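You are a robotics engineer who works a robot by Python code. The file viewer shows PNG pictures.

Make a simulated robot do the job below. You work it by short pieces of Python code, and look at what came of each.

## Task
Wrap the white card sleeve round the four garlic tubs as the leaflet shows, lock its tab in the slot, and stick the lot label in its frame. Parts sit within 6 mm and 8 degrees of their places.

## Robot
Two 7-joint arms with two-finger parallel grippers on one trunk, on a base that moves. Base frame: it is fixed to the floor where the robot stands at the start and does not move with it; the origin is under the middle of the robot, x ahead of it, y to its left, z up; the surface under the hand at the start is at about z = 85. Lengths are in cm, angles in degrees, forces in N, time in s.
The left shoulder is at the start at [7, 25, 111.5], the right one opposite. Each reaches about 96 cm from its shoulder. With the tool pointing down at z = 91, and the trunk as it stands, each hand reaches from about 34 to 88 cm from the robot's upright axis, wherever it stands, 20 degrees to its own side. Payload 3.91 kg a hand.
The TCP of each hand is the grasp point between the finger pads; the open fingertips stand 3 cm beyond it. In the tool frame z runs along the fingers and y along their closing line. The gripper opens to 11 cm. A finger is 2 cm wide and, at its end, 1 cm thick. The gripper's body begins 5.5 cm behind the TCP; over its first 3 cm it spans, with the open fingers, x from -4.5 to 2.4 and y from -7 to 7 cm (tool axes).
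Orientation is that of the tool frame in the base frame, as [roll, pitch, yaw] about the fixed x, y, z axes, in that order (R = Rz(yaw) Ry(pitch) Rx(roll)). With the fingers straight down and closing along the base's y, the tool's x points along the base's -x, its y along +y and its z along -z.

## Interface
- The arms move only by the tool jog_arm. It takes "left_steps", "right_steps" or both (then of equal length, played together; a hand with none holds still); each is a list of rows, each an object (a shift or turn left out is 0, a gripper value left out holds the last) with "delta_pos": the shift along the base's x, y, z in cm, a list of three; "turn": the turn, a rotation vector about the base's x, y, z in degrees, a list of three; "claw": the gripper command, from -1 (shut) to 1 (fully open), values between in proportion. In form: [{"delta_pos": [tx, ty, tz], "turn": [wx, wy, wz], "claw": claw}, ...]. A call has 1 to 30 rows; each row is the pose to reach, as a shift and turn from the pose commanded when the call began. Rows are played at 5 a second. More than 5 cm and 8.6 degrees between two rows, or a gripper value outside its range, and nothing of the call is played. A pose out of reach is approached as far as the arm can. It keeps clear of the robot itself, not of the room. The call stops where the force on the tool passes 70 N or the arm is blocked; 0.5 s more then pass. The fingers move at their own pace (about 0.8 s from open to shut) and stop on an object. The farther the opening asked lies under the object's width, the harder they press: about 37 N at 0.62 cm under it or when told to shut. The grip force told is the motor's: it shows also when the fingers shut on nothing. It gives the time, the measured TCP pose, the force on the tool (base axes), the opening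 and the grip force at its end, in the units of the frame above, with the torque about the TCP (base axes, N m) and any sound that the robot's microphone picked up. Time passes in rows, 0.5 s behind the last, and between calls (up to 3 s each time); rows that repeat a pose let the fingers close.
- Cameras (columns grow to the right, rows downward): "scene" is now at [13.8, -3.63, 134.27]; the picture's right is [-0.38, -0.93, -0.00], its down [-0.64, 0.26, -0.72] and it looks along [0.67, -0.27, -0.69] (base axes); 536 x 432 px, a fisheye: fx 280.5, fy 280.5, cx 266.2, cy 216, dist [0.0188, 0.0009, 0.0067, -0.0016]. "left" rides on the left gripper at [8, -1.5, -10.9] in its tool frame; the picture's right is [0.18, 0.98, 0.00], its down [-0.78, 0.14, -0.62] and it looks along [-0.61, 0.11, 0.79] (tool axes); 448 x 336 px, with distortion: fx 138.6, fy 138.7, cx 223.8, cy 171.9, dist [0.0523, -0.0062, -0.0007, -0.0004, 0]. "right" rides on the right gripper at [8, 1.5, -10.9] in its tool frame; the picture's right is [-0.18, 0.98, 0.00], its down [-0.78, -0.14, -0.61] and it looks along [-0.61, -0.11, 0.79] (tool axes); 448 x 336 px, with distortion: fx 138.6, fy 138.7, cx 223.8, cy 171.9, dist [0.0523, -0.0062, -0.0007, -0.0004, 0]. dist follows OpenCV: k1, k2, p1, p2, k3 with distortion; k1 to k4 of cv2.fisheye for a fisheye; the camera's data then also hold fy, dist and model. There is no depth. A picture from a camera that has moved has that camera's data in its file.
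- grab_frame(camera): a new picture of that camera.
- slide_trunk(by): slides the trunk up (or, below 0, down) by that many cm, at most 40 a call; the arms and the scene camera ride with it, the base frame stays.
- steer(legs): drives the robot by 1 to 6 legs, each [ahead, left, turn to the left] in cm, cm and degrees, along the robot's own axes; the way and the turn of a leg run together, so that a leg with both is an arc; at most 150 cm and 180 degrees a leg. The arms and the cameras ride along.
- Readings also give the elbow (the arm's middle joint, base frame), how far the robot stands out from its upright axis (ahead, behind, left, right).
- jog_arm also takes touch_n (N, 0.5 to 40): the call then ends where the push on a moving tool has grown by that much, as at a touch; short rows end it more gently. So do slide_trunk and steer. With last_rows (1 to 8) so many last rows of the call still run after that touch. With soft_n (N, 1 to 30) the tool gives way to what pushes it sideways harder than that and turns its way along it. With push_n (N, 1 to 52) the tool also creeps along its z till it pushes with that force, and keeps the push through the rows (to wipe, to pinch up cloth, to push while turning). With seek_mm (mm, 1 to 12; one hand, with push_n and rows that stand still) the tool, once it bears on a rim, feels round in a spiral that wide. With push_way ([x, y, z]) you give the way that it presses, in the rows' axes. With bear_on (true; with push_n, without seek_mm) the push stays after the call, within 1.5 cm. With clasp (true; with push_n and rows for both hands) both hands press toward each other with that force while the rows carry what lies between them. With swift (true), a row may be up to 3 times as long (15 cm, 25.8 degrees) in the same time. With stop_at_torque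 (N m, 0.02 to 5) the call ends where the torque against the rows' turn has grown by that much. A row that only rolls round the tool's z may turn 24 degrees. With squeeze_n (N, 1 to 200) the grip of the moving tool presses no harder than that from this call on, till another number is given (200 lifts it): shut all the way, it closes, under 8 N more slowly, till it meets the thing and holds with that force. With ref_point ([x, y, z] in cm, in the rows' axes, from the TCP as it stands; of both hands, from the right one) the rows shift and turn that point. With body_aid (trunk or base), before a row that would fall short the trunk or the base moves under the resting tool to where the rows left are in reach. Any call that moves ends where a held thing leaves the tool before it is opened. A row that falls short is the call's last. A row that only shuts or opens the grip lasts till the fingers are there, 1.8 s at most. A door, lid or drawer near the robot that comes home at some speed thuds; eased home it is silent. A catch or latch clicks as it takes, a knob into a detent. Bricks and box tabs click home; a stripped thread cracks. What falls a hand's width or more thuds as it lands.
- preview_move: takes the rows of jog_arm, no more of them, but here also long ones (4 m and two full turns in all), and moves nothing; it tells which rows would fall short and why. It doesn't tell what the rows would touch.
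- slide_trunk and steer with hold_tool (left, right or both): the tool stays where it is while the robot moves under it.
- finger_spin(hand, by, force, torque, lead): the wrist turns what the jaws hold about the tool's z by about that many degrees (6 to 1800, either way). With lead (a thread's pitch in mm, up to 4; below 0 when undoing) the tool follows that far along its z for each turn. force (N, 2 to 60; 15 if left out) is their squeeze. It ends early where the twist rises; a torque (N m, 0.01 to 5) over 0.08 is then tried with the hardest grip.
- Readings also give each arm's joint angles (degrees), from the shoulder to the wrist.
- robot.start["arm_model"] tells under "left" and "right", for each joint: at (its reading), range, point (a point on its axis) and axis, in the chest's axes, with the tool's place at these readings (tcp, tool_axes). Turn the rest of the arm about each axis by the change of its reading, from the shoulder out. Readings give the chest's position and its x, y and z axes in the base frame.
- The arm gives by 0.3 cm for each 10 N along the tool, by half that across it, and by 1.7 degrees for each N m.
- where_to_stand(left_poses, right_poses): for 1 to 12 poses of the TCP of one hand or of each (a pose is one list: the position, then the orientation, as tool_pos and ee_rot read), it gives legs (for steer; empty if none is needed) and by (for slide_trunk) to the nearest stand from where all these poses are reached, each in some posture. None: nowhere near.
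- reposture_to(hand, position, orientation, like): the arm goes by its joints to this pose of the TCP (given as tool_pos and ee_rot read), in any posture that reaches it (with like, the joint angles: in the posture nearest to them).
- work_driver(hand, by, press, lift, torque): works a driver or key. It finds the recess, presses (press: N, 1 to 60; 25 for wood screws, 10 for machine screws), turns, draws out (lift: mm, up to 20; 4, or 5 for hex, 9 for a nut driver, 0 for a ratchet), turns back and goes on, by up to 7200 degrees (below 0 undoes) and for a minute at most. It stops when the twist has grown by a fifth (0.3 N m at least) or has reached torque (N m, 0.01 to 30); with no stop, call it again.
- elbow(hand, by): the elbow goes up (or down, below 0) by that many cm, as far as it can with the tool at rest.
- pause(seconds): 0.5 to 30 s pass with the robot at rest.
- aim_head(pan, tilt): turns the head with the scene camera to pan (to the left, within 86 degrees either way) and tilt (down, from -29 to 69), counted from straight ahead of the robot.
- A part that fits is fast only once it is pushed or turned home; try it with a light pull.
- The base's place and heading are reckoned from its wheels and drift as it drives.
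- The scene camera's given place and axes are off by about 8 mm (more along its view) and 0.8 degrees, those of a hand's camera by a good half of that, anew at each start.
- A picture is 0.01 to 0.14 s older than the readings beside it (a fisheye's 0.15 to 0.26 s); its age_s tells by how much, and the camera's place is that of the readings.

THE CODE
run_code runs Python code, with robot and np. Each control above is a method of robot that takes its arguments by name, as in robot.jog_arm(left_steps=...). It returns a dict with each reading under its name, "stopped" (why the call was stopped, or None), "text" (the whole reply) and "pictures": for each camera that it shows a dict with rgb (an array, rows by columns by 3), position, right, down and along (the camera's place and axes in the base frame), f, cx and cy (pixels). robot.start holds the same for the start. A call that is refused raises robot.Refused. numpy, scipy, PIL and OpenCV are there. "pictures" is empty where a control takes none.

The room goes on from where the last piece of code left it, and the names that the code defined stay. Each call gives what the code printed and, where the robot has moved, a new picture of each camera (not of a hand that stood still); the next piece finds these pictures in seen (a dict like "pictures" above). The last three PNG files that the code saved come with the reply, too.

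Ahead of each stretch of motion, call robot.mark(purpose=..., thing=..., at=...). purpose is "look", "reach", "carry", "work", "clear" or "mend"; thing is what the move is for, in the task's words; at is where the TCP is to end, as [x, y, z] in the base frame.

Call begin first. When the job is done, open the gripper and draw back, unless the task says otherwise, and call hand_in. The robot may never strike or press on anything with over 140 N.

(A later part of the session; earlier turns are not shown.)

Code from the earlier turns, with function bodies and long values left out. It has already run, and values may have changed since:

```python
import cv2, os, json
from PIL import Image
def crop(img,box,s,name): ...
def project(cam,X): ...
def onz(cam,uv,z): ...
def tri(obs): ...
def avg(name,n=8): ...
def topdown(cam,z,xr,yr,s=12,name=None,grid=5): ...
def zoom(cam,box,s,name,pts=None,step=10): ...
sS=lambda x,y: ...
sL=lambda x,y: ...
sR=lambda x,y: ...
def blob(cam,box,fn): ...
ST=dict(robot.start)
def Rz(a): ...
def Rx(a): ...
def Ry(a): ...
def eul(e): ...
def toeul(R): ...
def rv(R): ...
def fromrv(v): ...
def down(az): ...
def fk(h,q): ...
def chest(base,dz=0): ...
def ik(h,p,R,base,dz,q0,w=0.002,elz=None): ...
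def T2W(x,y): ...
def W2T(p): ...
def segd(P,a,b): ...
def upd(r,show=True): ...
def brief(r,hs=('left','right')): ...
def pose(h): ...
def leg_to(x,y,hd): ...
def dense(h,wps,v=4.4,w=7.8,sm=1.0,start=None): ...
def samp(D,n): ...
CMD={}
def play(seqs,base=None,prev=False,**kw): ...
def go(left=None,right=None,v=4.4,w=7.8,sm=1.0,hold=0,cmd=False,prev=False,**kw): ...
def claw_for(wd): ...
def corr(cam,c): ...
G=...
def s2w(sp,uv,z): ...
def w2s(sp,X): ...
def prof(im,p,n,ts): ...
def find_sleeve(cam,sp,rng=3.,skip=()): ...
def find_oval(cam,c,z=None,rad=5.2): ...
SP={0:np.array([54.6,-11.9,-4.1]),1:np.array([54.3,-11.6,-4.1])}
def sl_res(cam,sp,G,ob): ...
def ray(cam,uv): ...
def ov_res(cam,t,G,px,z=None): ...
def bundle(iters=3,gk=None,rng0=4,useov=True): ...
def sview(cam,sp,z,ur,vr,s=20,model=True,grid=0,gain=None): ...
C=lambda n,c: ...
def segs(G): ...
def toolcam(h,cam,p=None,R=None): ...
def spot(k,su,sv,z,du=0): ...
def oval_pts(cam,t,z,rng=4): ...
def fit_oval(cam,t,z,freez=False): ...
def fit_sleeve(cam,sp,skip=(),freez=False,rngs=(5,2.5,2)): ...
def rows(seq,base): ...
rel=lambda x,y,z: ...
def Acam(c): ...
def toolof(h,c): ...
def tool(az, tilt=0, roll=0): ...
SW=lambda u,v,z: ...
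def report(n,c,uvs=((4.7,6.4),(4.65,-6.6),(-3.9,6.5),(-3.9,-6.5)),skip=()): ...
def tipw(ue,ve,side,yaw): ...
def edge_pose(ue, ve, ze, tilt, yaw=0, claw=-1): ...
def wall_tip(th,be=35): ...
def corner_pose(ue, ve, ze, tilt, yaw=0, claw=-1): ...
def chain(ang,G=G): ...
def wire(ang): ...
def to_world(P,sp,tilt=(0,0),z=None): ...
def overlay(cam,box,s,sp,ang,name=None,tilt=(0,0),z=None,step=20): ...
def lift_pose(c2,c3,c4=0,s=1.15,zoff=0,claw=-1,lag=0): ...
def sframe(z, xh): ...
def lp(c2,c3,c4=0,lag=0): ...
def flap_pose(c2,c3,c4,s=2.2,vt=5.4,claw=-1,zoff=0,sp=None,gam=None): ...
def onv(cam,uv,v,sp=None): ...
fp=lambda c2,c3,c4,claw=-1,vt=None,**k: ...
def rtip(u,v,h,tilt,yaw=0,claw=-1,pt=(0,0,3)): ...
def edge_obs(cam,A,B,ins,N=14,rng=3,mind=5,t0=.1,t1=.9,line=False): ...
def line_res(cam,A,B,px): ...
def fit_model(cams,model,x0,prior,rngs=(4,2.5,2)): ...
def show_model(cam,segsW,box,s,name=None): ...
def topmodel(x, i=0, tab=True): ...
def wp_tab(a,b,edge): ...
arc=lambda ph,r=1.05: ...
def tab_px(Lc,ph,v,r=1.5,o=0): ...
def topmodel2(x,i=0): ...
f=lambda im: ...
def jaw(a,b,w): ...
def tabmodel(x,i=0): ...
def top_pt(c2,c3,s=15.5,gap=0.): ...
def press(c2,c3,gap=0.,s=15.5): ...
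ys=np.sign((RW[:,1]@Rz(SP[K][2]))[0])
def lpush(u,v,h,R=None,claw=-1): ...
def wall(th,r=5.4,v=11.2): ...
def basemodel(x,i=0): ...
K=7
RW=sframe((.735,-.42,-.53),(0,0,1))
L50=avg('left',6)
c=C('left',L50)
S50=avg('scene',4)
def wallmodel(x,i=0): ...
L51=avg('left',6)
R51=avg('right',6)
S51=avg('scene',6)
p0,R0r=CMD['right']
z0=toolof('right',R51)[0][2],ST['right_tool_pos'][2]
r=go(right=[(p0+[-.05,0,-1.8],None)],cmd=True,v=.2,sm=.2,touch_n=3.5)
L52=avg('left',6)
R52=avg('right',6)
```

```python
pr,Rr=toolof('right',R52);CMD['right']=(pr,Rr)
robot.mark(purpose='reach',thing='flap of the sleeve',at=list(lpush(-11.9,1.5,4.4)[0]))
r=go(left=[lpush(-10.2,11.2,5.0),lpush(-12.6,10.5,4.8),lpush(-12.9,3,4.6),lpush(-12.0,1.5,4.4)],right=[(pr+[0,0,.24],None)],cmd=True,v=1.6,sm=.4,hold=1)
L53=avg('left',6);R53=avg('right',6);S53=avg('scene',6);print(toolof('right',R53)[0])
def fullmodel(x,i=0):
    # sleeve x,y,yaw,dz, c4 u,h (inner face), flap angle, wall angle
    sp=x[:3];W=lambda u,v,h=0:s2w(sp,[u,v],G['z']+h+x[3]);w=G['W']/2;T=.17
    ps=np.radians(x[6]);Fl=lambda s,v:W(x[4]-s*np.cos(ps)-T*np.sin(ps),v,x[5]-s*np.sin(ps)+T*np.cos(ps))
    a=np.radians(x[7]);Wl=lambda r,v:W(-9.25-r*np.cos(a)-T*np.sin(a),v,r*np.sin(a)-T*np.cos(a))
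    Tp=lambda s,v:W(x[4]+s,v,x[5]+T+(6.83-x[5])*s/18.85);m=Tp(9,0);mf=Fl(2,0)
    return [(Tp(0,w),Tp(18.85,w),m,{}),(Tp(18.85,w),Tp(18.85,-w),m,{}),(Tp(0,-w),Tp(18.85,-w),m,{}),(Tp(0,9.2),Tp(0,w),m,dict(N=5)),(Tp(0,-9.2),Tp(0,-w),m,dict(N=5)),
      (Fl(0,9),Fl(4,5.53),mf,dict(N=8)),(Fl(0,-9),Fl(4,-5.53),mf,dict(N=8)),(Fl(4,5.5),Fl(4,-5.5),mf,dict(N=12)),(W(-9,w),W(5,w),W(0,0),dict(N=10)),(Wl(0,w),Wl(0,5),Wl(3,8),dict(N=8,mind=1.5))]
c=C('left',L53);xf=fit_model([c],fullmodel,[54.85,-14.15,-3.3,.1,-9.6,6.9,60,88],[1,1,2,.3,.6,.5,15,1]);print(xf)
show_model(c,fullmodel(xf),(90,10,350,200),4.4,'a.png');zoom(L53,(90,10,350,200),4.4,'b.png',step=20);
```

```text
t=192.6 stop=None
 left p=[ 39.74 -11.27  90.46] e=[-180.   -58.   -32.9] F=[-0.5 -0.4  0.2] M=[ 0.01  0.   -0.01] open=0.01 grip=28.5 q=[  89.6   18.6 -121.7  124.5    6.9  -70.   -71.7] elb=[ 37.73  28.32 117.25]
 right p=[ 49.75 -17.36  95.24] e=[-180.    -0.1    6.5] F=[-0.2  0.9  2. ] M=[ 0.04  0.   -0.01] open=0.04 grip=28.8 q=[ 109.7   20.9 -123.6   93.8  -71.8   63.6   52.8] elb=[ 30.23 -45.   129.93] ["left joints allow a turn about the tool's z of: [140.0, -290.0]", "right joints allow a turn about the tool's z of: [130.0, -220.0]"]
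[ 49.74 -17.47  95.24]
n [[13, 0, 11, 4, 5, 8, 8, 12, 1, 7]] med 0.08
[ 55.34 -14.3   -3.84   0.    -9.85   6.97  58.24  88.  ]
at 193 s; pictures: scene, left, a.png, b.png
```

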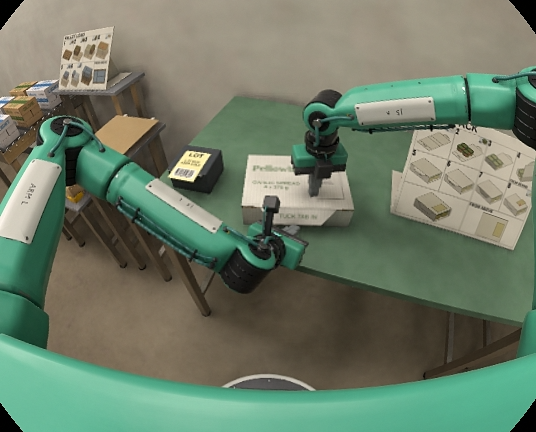

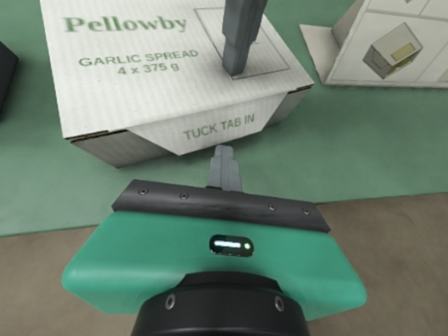

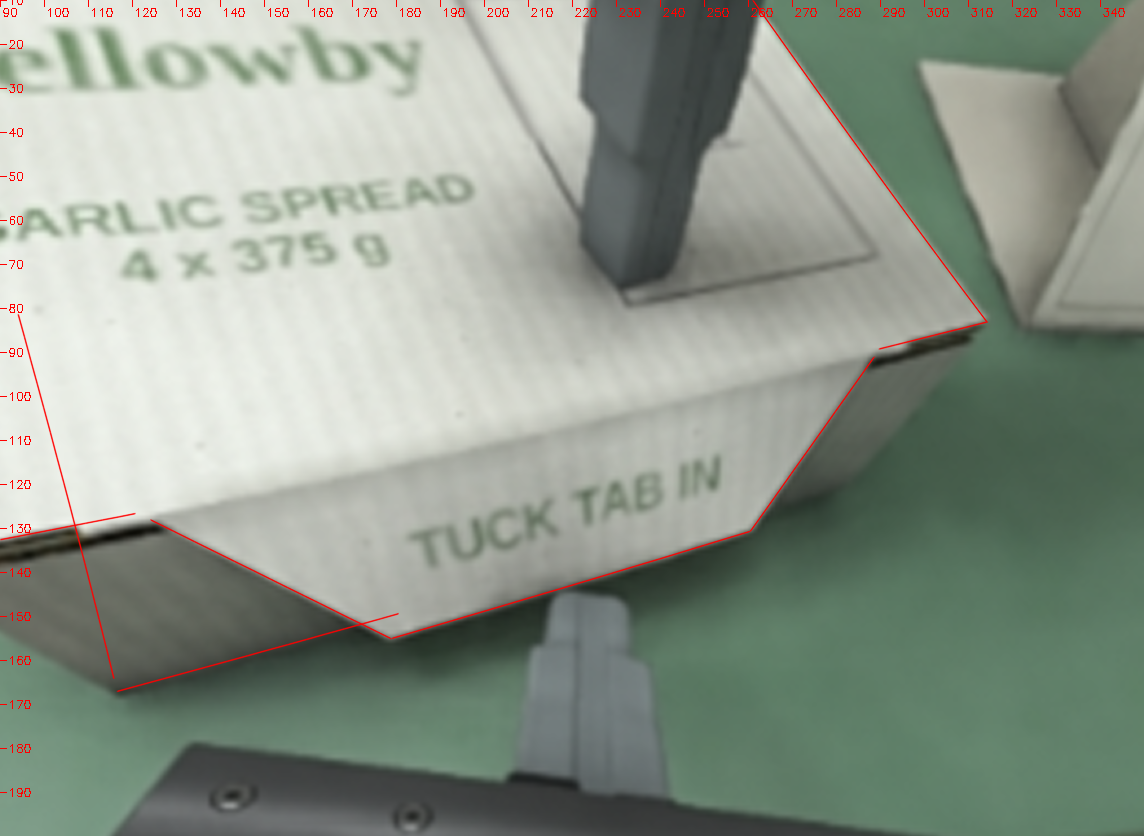

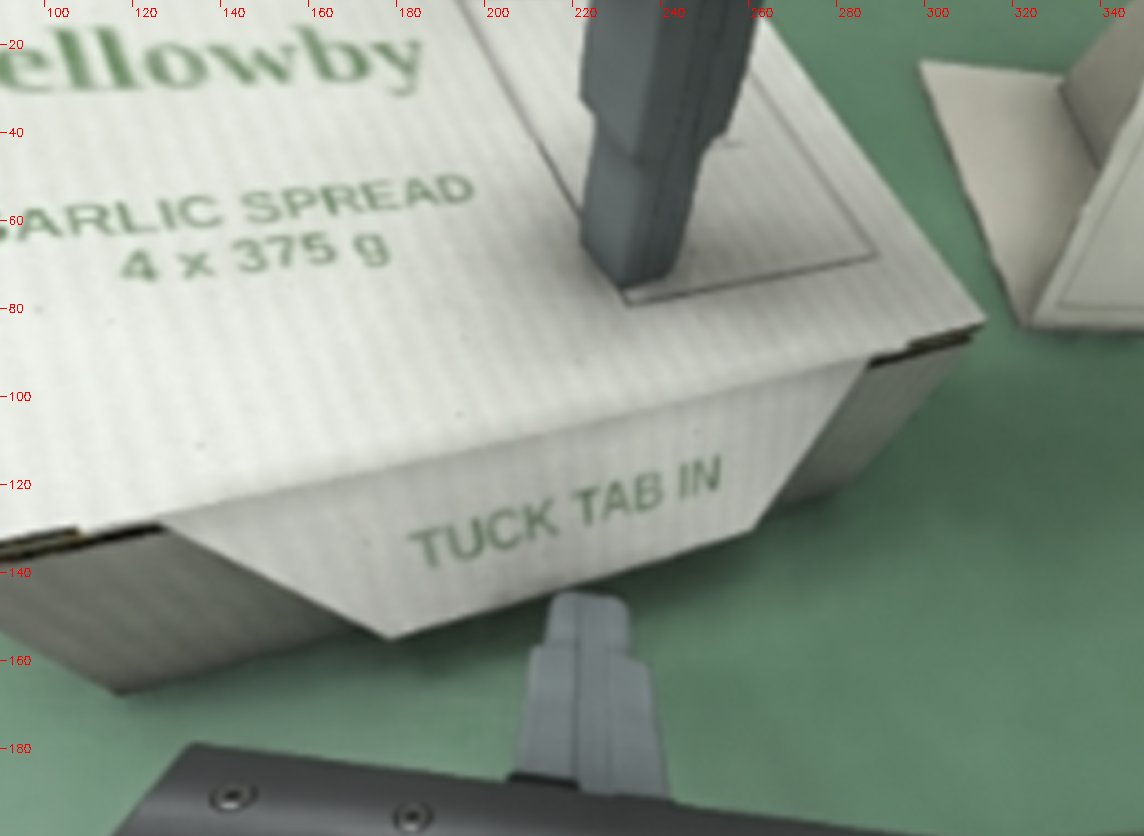

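```python
p,R=toolof('left',L53);spf=xf[:3];q=w2s(spf,p+R@[1,ys,3])-[0,0,G['z']+xf[3]];print('corner',q)
def flap_target(ps,s=3.0):
    a=np.radians(ps);return np.array([xf[4]-s*np.cos(a)-.17*np.sin(a),q[1],xf[5]-s*np.sin(a)+.17*np.cos(a)])
base=CMD['left'][0].copy()
ft=lambda ps,du=0:(base+Rz(spf[2])@(flap_target(ps)-q+[du,0,0]),RW,-1)
for ps in(58,70,80,90): print(flap_target(ps))
robot.mark(purpose='work',thing='tuck the tab into the slot',at=list(ft(90,.2)[0]))
r=go(left=[ft(58),ft(66),ft(74),ft(82),ft(90,.15)],cmd=True,v=.25,sm=.2,touch_n=7);brief(r,['right'])
L54=avg('left',6);c=C('left',L54);xg=fit_model([c],fullmodel,[*xf[:6],85,90],[1,1,2,.3,.6,.5,15,1],rngs=(6,3,2));print(xg)
zoom(L54,(80,10,340,200),4.4,'b.png',step=20);
```

```text
corner [-12.61   1.23   4.74]
[-11.58   1.23   4.51]
[-11.03   1.23   4.21]
[-10.54   1.23   4.04]
[-10.02   1.23   3.97]
t=195.5 stop=None
 left p=[ 42.36 -11.48  89.75] e=[179.8 -58.  -33. ] F=[-4.1 -0.3 -1. ] M=[ 0.    0.04 -0.01] open=0.01 grip=28.1 q=[  89.7   19.3 -121.8  120.5    7.   -65.3  -72.5] elb=[ 37.49  28.85 117.26] ["left joints allow a turn about the tool's z of: [130.0, -290.0]"]
t=195.5 stop=None
 right p=[ 49.59 -17.38  95.36] e=[-180.    -0.1    6.5] F=[ 0.6 -0.6  0.4] M=[ 0.02  0.   -0.01] open=0.04 grip=28.6 q=[ 109.6   21.  -123.6   93.8  -71.8   63.7   52.7] elb=[ 30.42 -45.29 130.5 ] ["left joints allow a turn about the tool's z of: [130.0, -290.0]"]
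n [[14, 0, 9, 4, 5, 0, 0, 0, 1, 8]] med 0.04
[ 55.3  -14.25  -3.84  -0.13  -9.83   7.08  85.    90.  ]
at 195 s; pictures: scene, left, b.png
```

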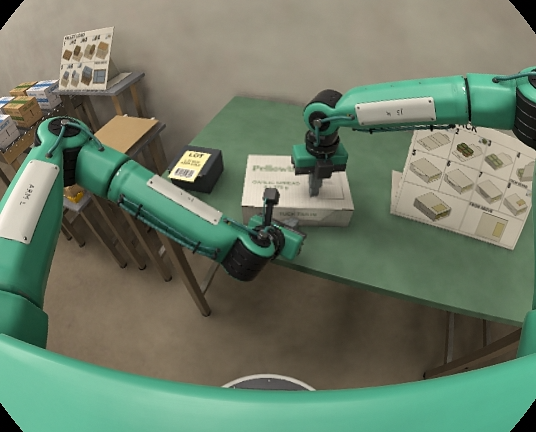

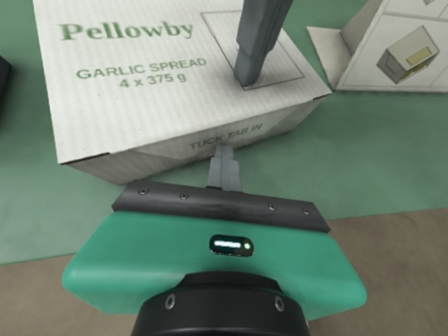

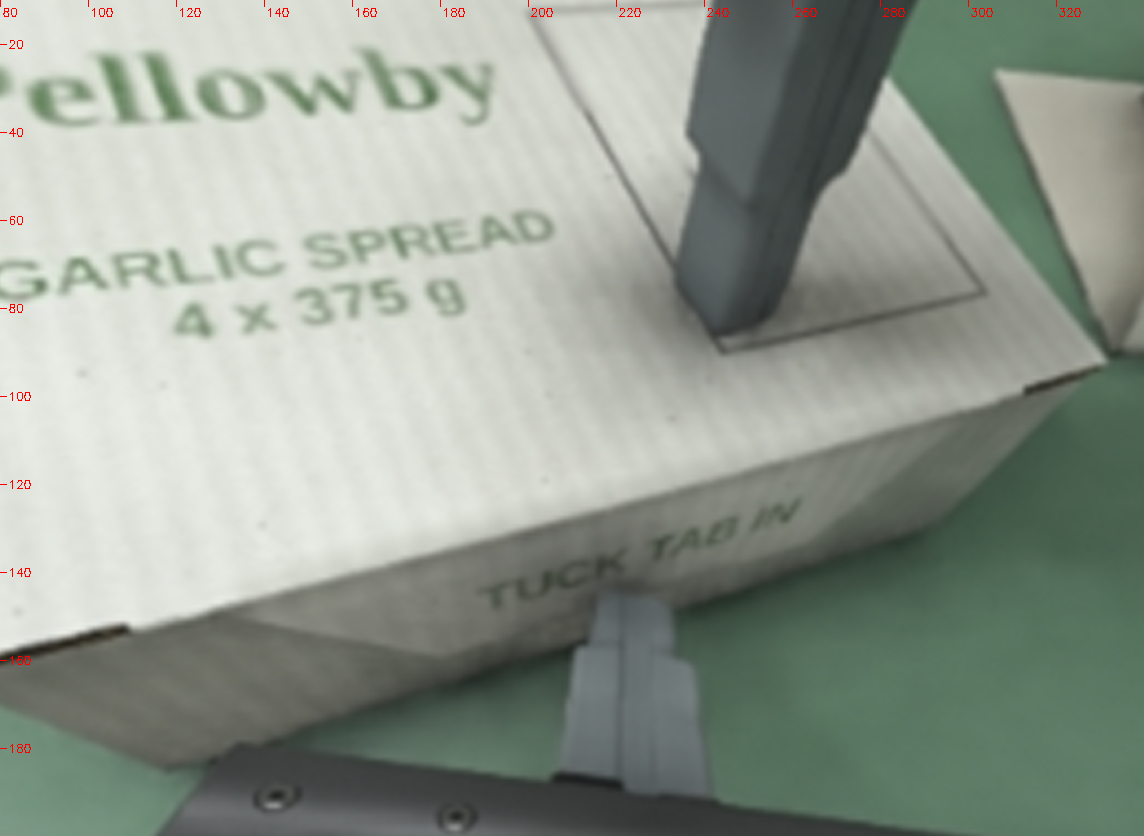

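```python
print(r['text'])
S54=avg('scene',6)
ims=[]
for ps in(82,90):
    x_=xg.copy();x_[6]=ps;x_[3]=0;x_[5]=6.95
    im=show_model(c,fullmodel(x_),(100,80,340,195),4.8);ims.append(im)
Image.fromarray(np.vstack(ims)).save('a.png')
g=np.clip((zoom(L54,(100,80,340,195),4.8,None,step=0).astype(float)-60)*3,0,255).astype(np.uint8);Image.fromarray(g).save('b.png')
```

```text
clock: 195.5
left_tool_pos: [42.36, -11.48, 89.75]
left_ee_rot: [179.8, -58.0, -33.0]
left_force: [-4.1, -0.3, -1.0]
left_moment: [0.0, 0.04, -0.01]
left_opening: 0.01
left_gripper_force: 28.1
left_joint angles: [89.7, 19.3, -121.8, 120.5, 7.0, -65.3, -72.5]
left_elbow: [37.49, 28.85, 117.26]
right_tool_pos: [49.59, -17.38, 95.36]
right_ee_rot: [-180.0, -0.1, 6.5]
right_force: [0.6, -0.6, 0.4]
right_moment: [0.02, 0.0, -0.01]
right_opening: 0.04
right_gripper_force: 28.6
right_joint angles: [109.6, 21.0, -123.6, 93.8, -71.8, 63.7, 52.7]
right_elbow: [30.42, -45.29, 130.5]
left joints allow a turn about the tool's z of: [130.0, -290.0]
trunk travel left (down, up): [-62.0, 32.0]
robot x, y, heading: [-10.09, -4.68, -3.6]
stands out: [71.2, 29.0, 44.3, 46.1]
chest position: [-9.53, -4.73, 118.59]
chest axes: [[0.9978, -0.0666, -0.0037], [0.0666, 0.9978, 0.0002], [0.0037, -0.0004, 1.0]]
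head pan, tilt: [2.0, 50.0]
at 195 s; pictures: a.png, b.png
```

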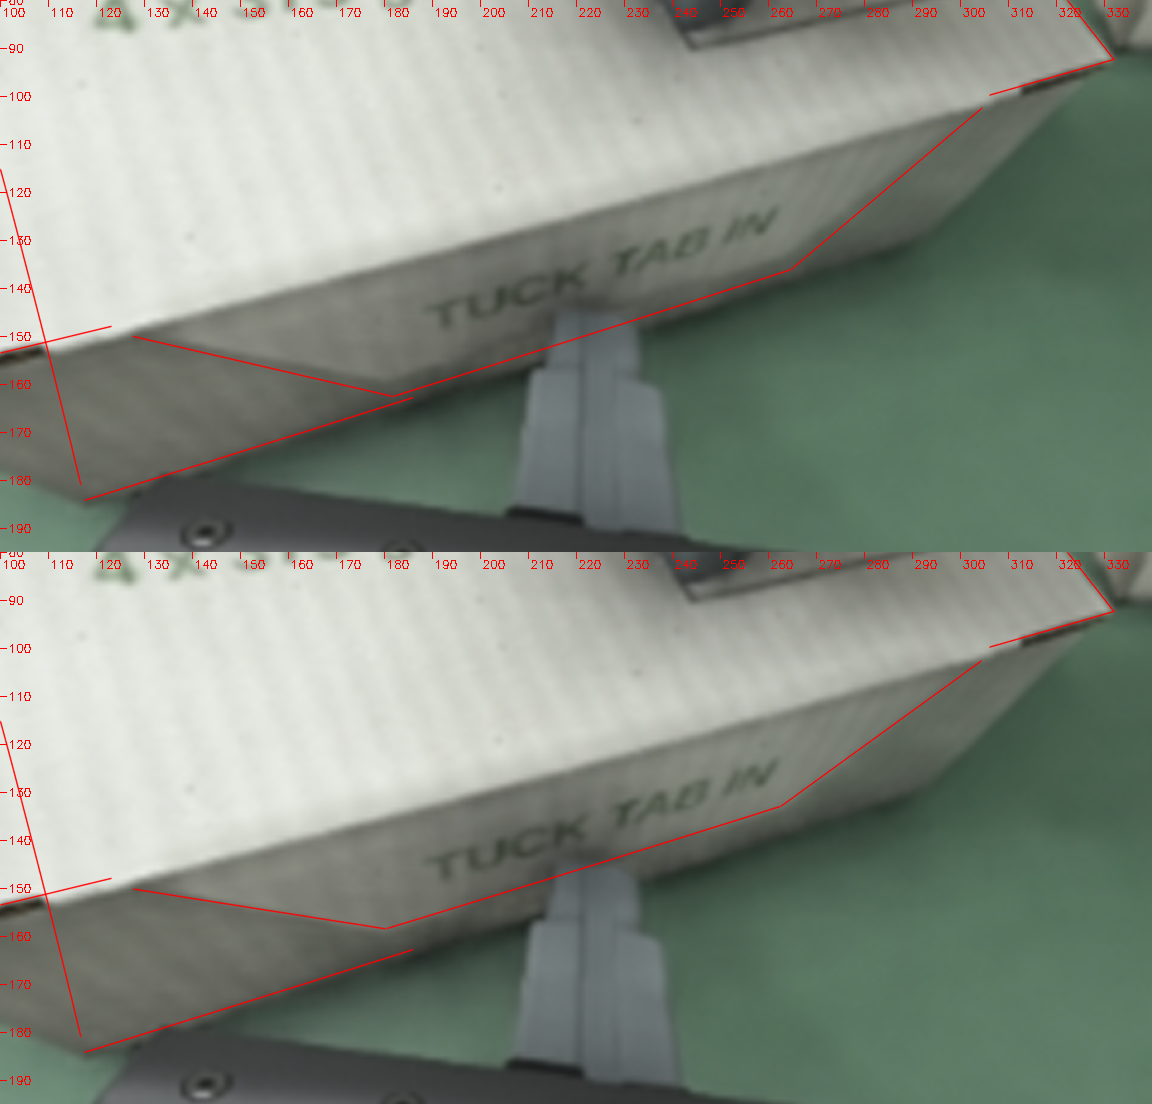

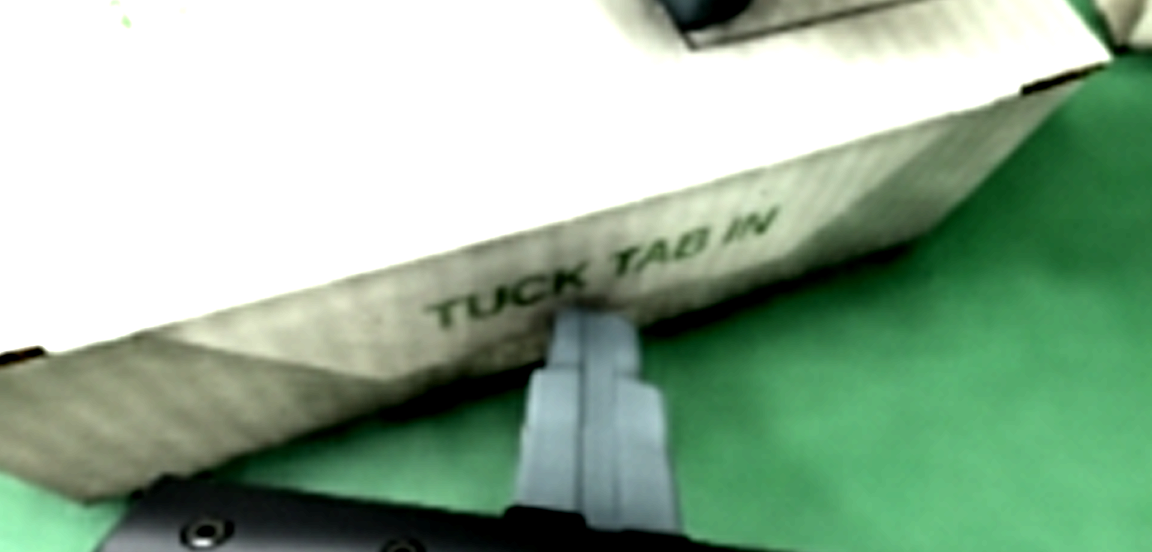

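```python
robot.mark(purpose='work',thing='press the tab home in the slot',at=list(ft(90,.7)[0]))
r=go(left=[ft(90,.7)],right=[(CMD['right'][0]+[0,0,-.1],None)],cmd=True,v=.12,sm=.2,hold=2,touch_n=8)
L55=avg('left',6);c=C('left',L55);xg=fit_model([c],fullmodel,[*xf[:6],88,90],[1,1,2,.3,.6,.5,15,1],rngs=(6,3,2));print(xg)
zoom(L55,(40,10,340,200),3.9,'b.png',step=20);
```

```text
t=197.0 stop=None
 left p=[ 42.77 -11.29  89.66] e=[179.7 -57.6 -32.8] F=[-8.1  1.4 -1.7] M=[ 0.03  0.11 -0.02] open=0.01 grip=29.0 q=[  89.9   19.5 -121.8  119.9    7.4  -64.4  -72.8] elb=[ 37.36  29.18 117.51]
 right p=[ 49.71 -17.25  95.18] e=[-180.    -0.2    6.6] F=[1.4 0.  1.7] M=[ 0.02  0.03 -0.03] open=0.04 grip=28.8 q=[ 109.6   20.9 -123.6   93.8  -71.8   63.6   52.8] elb=[ 30.51 -45.26 130.3 ] ["left joints allow a turn about the tool's z of: [130.0, -290.0]", "right joints allow a turn about the tool's z of: [130.0, -220.0]", 'heard: click, click']
n [[14, 0, 9, 4, 5, 0, 0, 0, 0, 8]] med 0.04
[ 55.73 -14.35  -4.3   -0.14  -9.82   7.07  88.    90.  ]
at 197 s; pictures: scene, left, b.png
```

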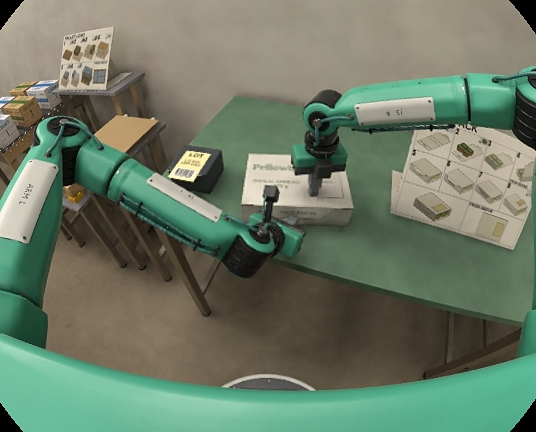

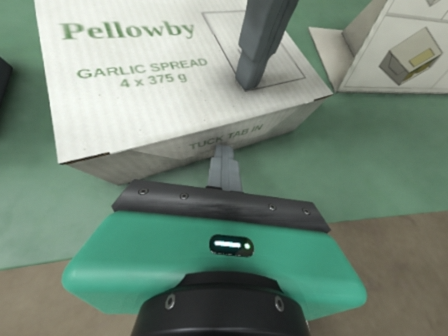

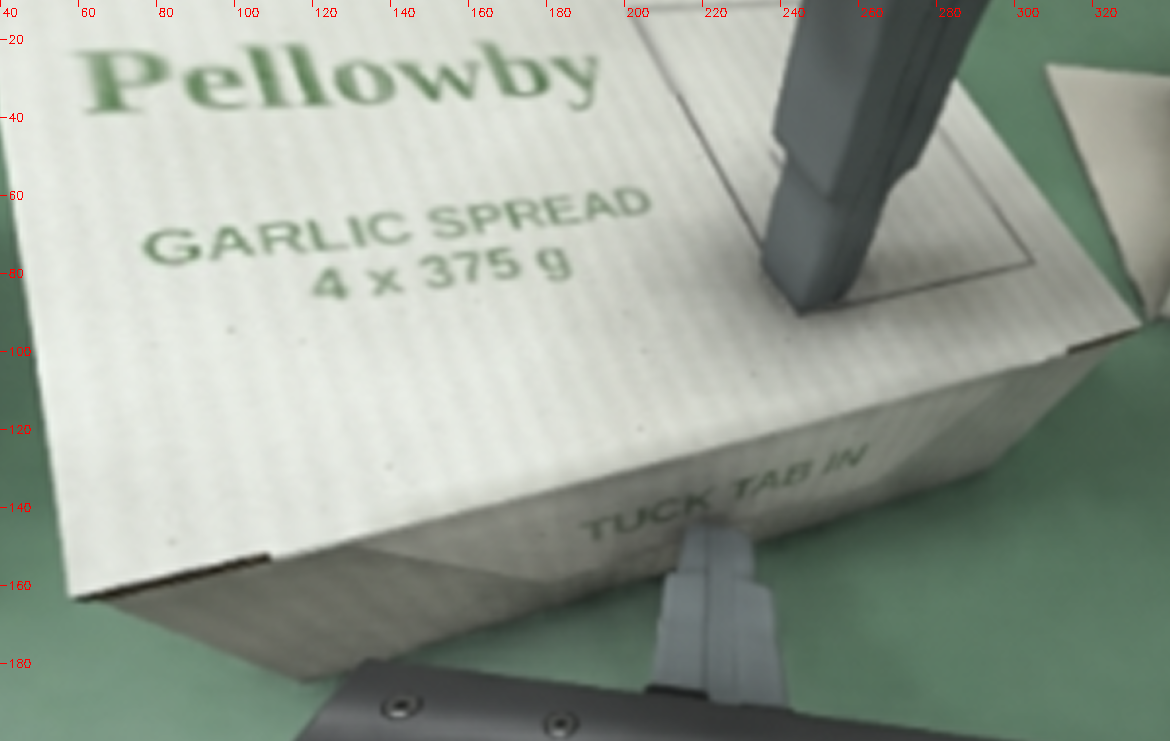

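```python
robot.mark(purpose='clear',thing='flap of the sleeve',at=list(ft(90,-2.5)[0]))
r=go(left=[ft(90,-.3),ft(90,-2.5)],cmd=True,v=.9,sm=.3,hold=1);brief(r,['right'])
L56=avg('left',6);c=C('left',L56)
g=np.clip((zoom(L56,(40,40,340,200),3.9,None,step=0).astype(float)-50)*2,0,255).astype(np.uint8)
x_=xg.copy();x_[6]=90
Image.fromarray(np.vstack([g,show_model(c,fullmodel(x_),(40,40,340,200),3.9)])).save('b.png')
```

```text
t=198.7 stop=None
 left p=[ 39.91 -11.25  89.72] e=[179.9 -58.1 -32.9] F=[ 0.5 -0.2  0.3] M=[-0.07  0.    0.01] open=0.01 grip=28.4 q=[  89.1   18.4 -122.4  123.7    6.   -69.6  -71.2] elb=[ 37.65  28.23 117.07] ["left joints allow a turn about the tool's z of: [140.0, -290.0]"]
t=198.7 stop=None
 right p=[ 49.71 -17.26  95.16] e=[-180.    -0.1    6.5] F=[ 0.1 -0.3  2.2] M=[0.05 0.   0.  ] open=0.04 grip=28.8 q=[ 109.7   21.  -123.5   93.8  -71.8   63.7   52.8] elb=[ 30.33 -45.27 130.5 ] ["left joints allow a turn about the tool's z of: [140.0, -290.0]"]
at 199 s; pictures: scene, left, b.png
```

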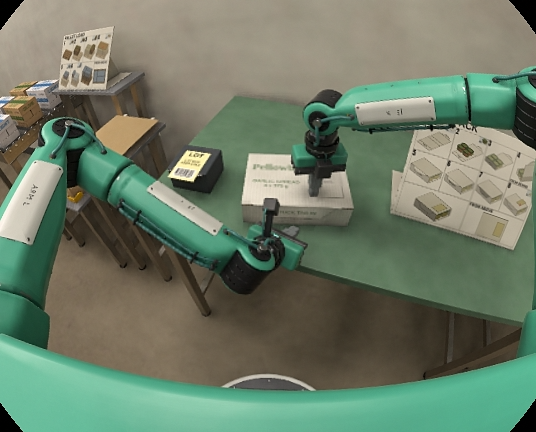

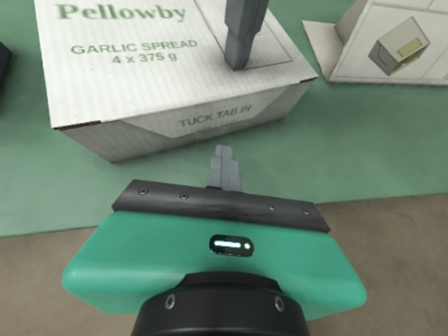

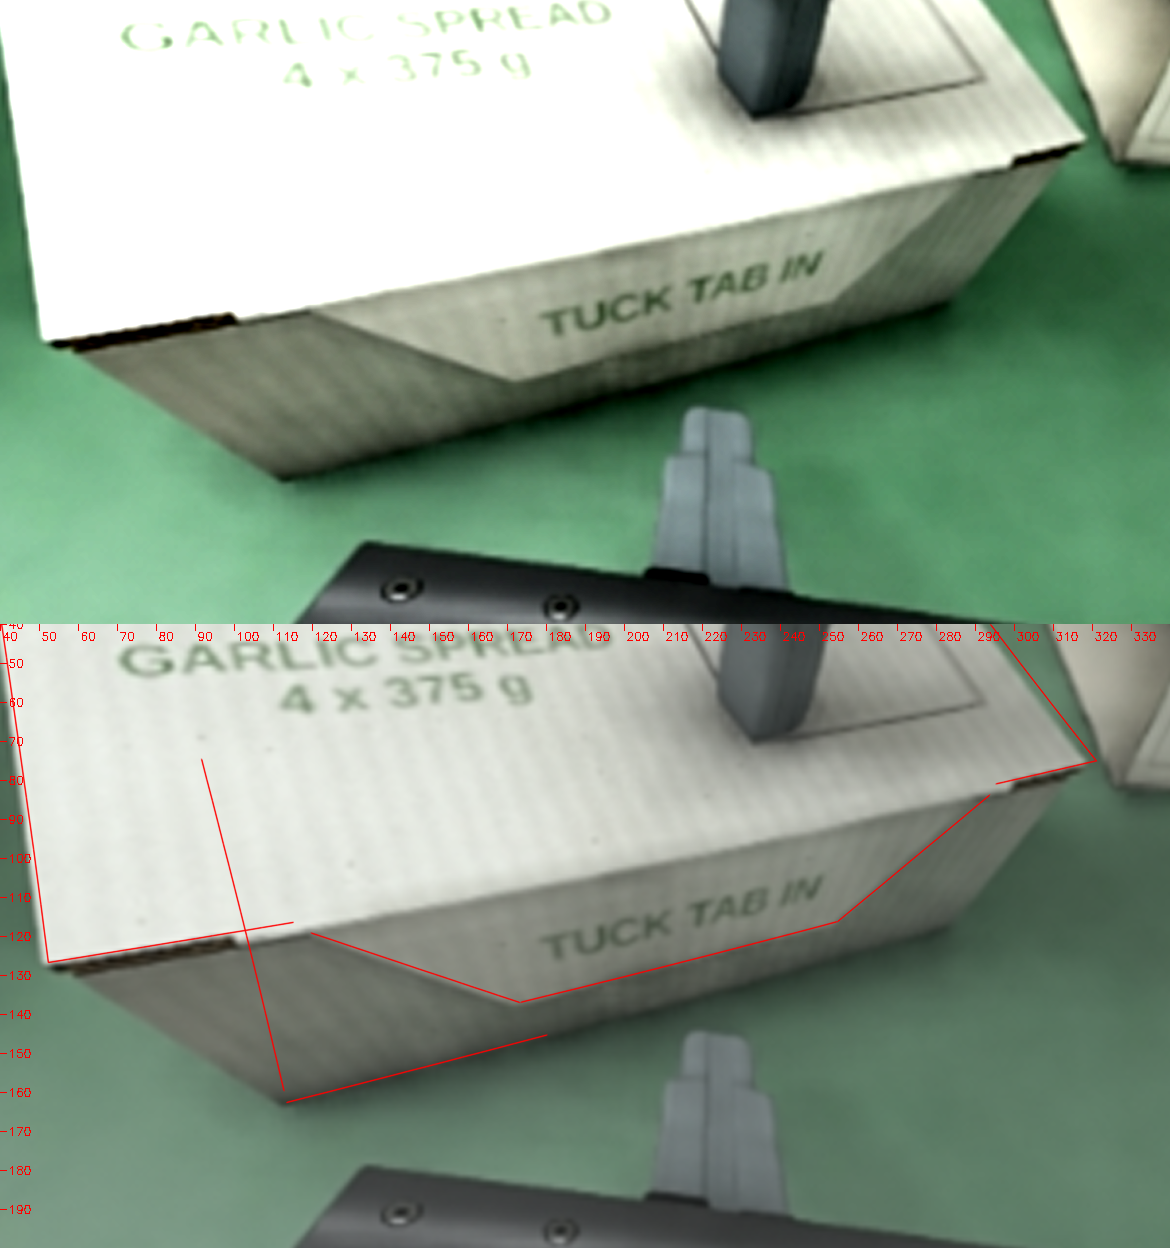

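```python
import inspect
S55=avg('scene',6);L55=avg('left',6);R55=avg('right',6)
Image.fromarray(S55['rgb']).resize((1072,864),Image.BICUBIC).save('s.png')
Image.fromarray(L55['rgb']).resize((1120,840),Image.BICUBIC).save('l.png')
Image.fromarray(R55['rgb']).resize((1120,840),Image.BICUBIC).save('r.png')
```

```text
at 199 s; pictures: s.png, l.png, r.png
```

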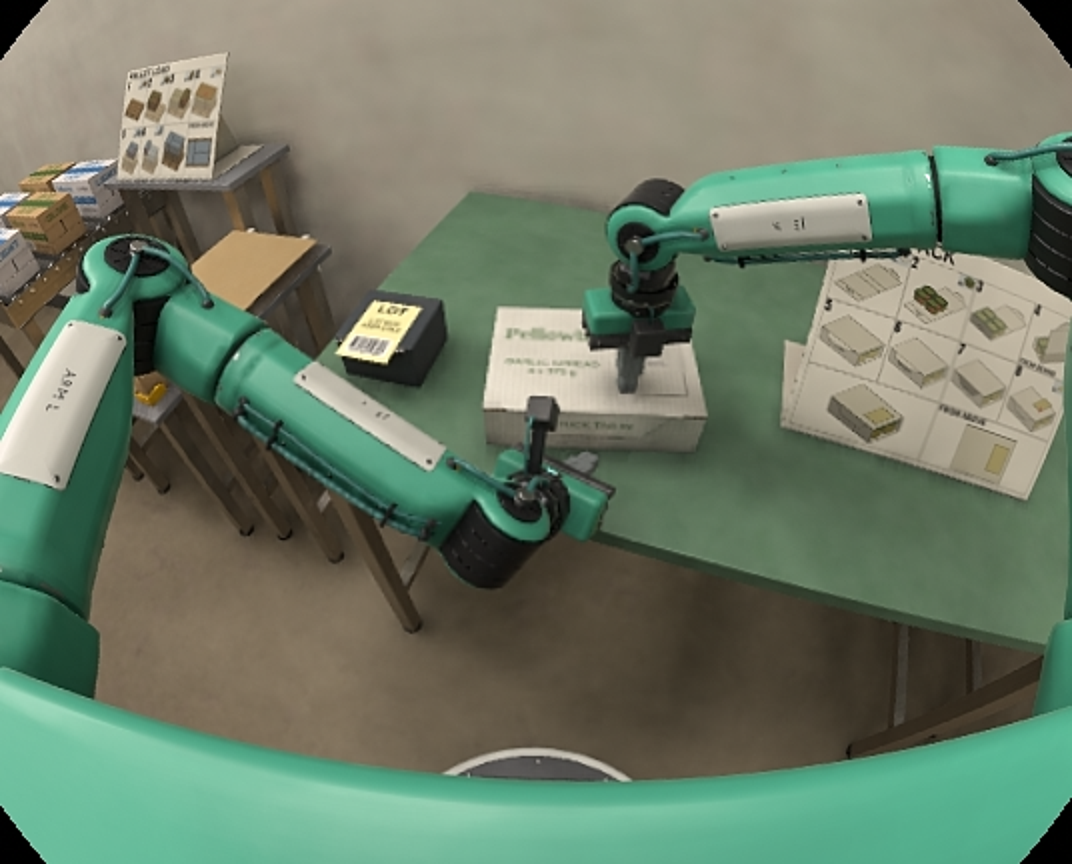

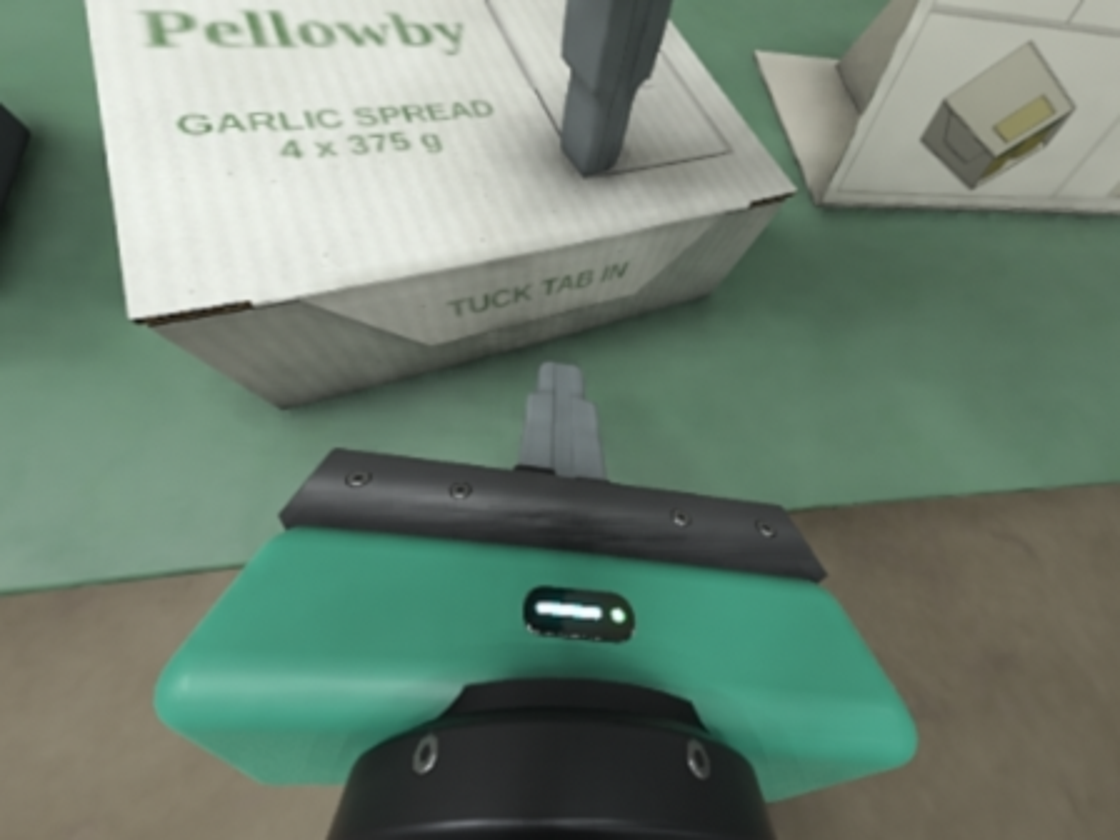

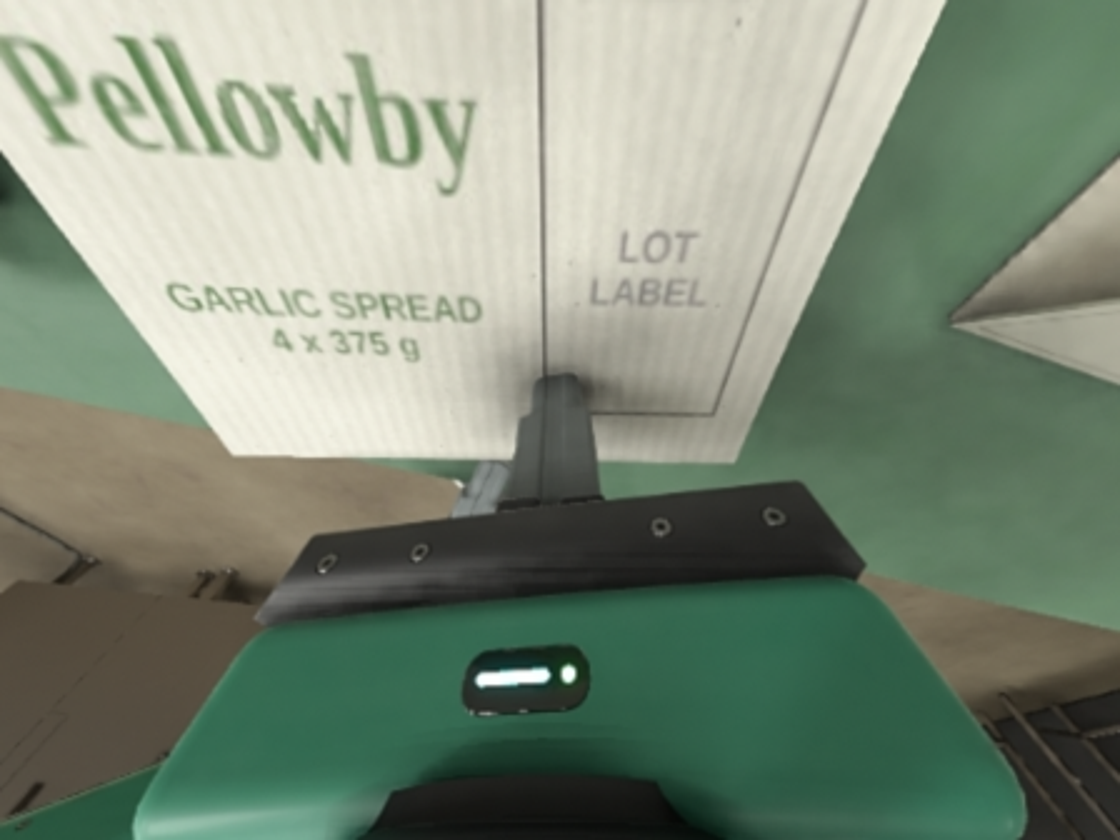

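```python
S55=avg('scene',16)
a=zoom(S55,(160,135,235,200),12,'a.png',step=5)
b=zoom(S55,(385,120,536,255),7,'b.png',step=10)
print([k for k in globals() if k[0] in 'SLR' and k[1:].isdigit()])
```

```text
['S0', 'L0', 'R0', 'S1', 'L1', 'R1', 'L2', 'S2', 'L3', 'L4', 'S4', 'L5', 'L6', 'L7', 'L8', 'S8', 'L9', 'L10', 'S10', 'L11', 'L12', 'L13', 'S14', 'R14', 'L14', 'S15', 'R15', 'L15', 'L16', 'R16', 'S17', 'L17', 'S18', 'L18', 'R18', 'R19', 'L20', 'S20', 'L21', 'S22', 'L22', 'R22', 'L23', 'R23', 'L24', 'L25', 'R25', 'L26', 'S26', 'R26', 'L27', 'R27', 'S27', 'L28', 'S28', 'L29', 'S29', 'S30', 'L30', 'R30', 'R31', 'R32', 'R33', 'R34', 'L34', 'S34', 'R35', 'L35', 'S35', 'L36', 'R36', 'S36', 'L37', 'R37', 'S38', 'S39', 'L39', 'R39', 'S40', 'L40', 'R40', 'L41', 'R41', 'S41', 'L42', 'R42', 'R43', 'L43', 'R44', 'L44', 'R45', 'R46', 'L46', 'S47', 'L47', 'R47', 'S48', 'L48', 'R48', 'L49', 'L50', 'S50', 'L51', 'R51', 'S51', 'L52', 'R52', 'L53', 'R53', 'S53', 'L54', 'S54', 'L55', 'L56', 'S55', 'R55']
at 199 s; pictures: a.png, b.png
```

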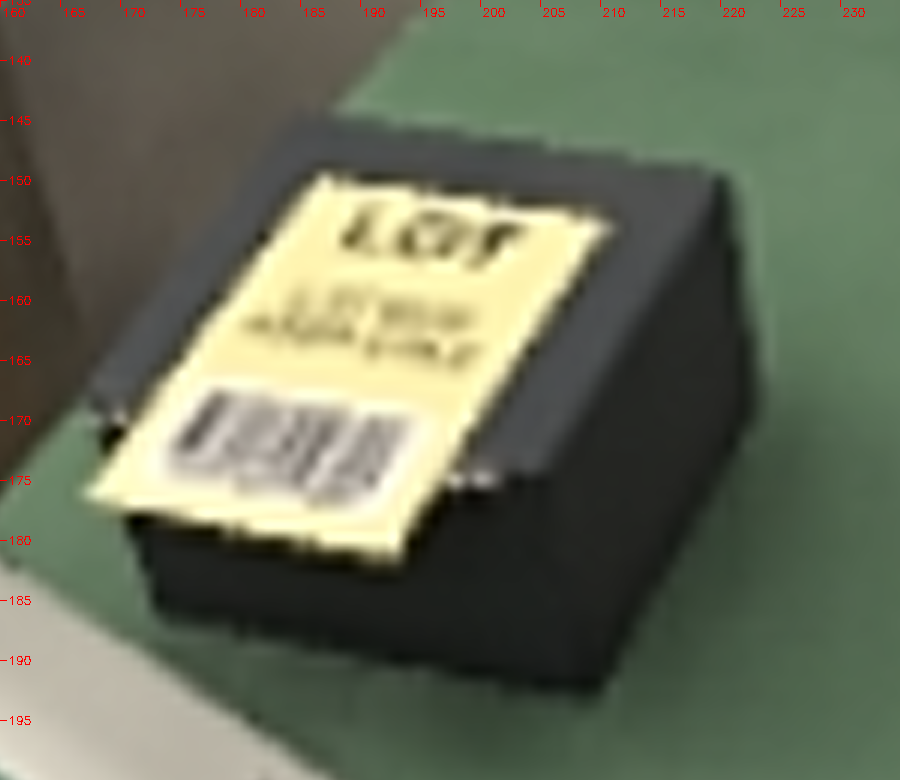

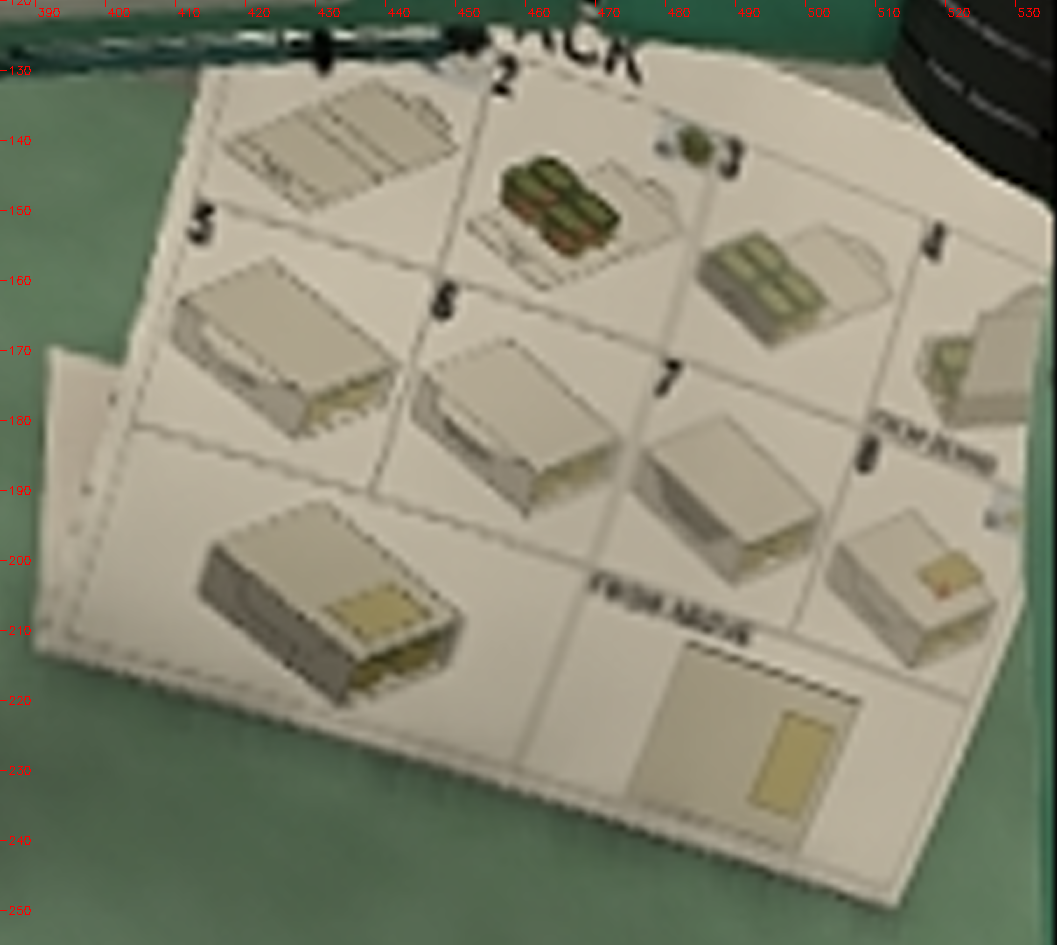

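```python
names=[k for k in globals() if k[0] in 'SLR' and k[1:].isdigit() and isinstance(globals()[k],dict) and 'rgb' in globals()[k]]
CN={'S':'scene','L':'left','R':'right'}
Xl=np.array([59.5,13.8,93.6]);tiles=[];vis=[]
for k in names:
    c=C(CN[k[0]],globals()[k]);p=project(c,Xl);H,Wd=c['rgb'].shape[:2]
    if not(5<p[0]<Wd-5 and 5<p[1]<H-5): continue
    r=45 if k[0]=='S' else 45
    im=zoom(c,(int(p[0])-r,int(p[1])-r,int(p[0])+r,int(p[1])+r),2,None,step=0)
    f=im.astype(int);yl=((f[...,0]>150)&(f[...,1]>150)&(f[...,2]<f[...,0]-40)&(abs(f[...,0]-f[...,1])<25)).sum()
    if yl<150: continue
    cv2.putText(im,k,(2,14),0,.5,(255,0,0),2);tiles.append(im);vis.append(k)
n=len(tiles);print(vis)
while len(tiles)%7: tiles.append(tiles[0]*0)
Image.fromarray(np.vstack([np.hstack(tiles[i:i+7]) for i in range(0,len(tiles),7)])).save('a.png')
```

```text
['S0', 'L0', 'S1', 'L1', 'S2', 'S4', 'S8', 'S10', 'S14', 'L14', 'S17', 'L17', 'S18', 'S20', 'S22', 'S26', 'S27', 'S28', 'S29', 'S30', 'L30', 'L34', 'S34', 'S35', 'S36', 'S38', 'S39', 'R39', 'S40', 'R40', 'R41', 'S41', 'R42', 'S47', 'R47', 'R48', 'S50', 'S51', 'S53', 'S54', 'S55']
at 199 s; pictures: a.png
```

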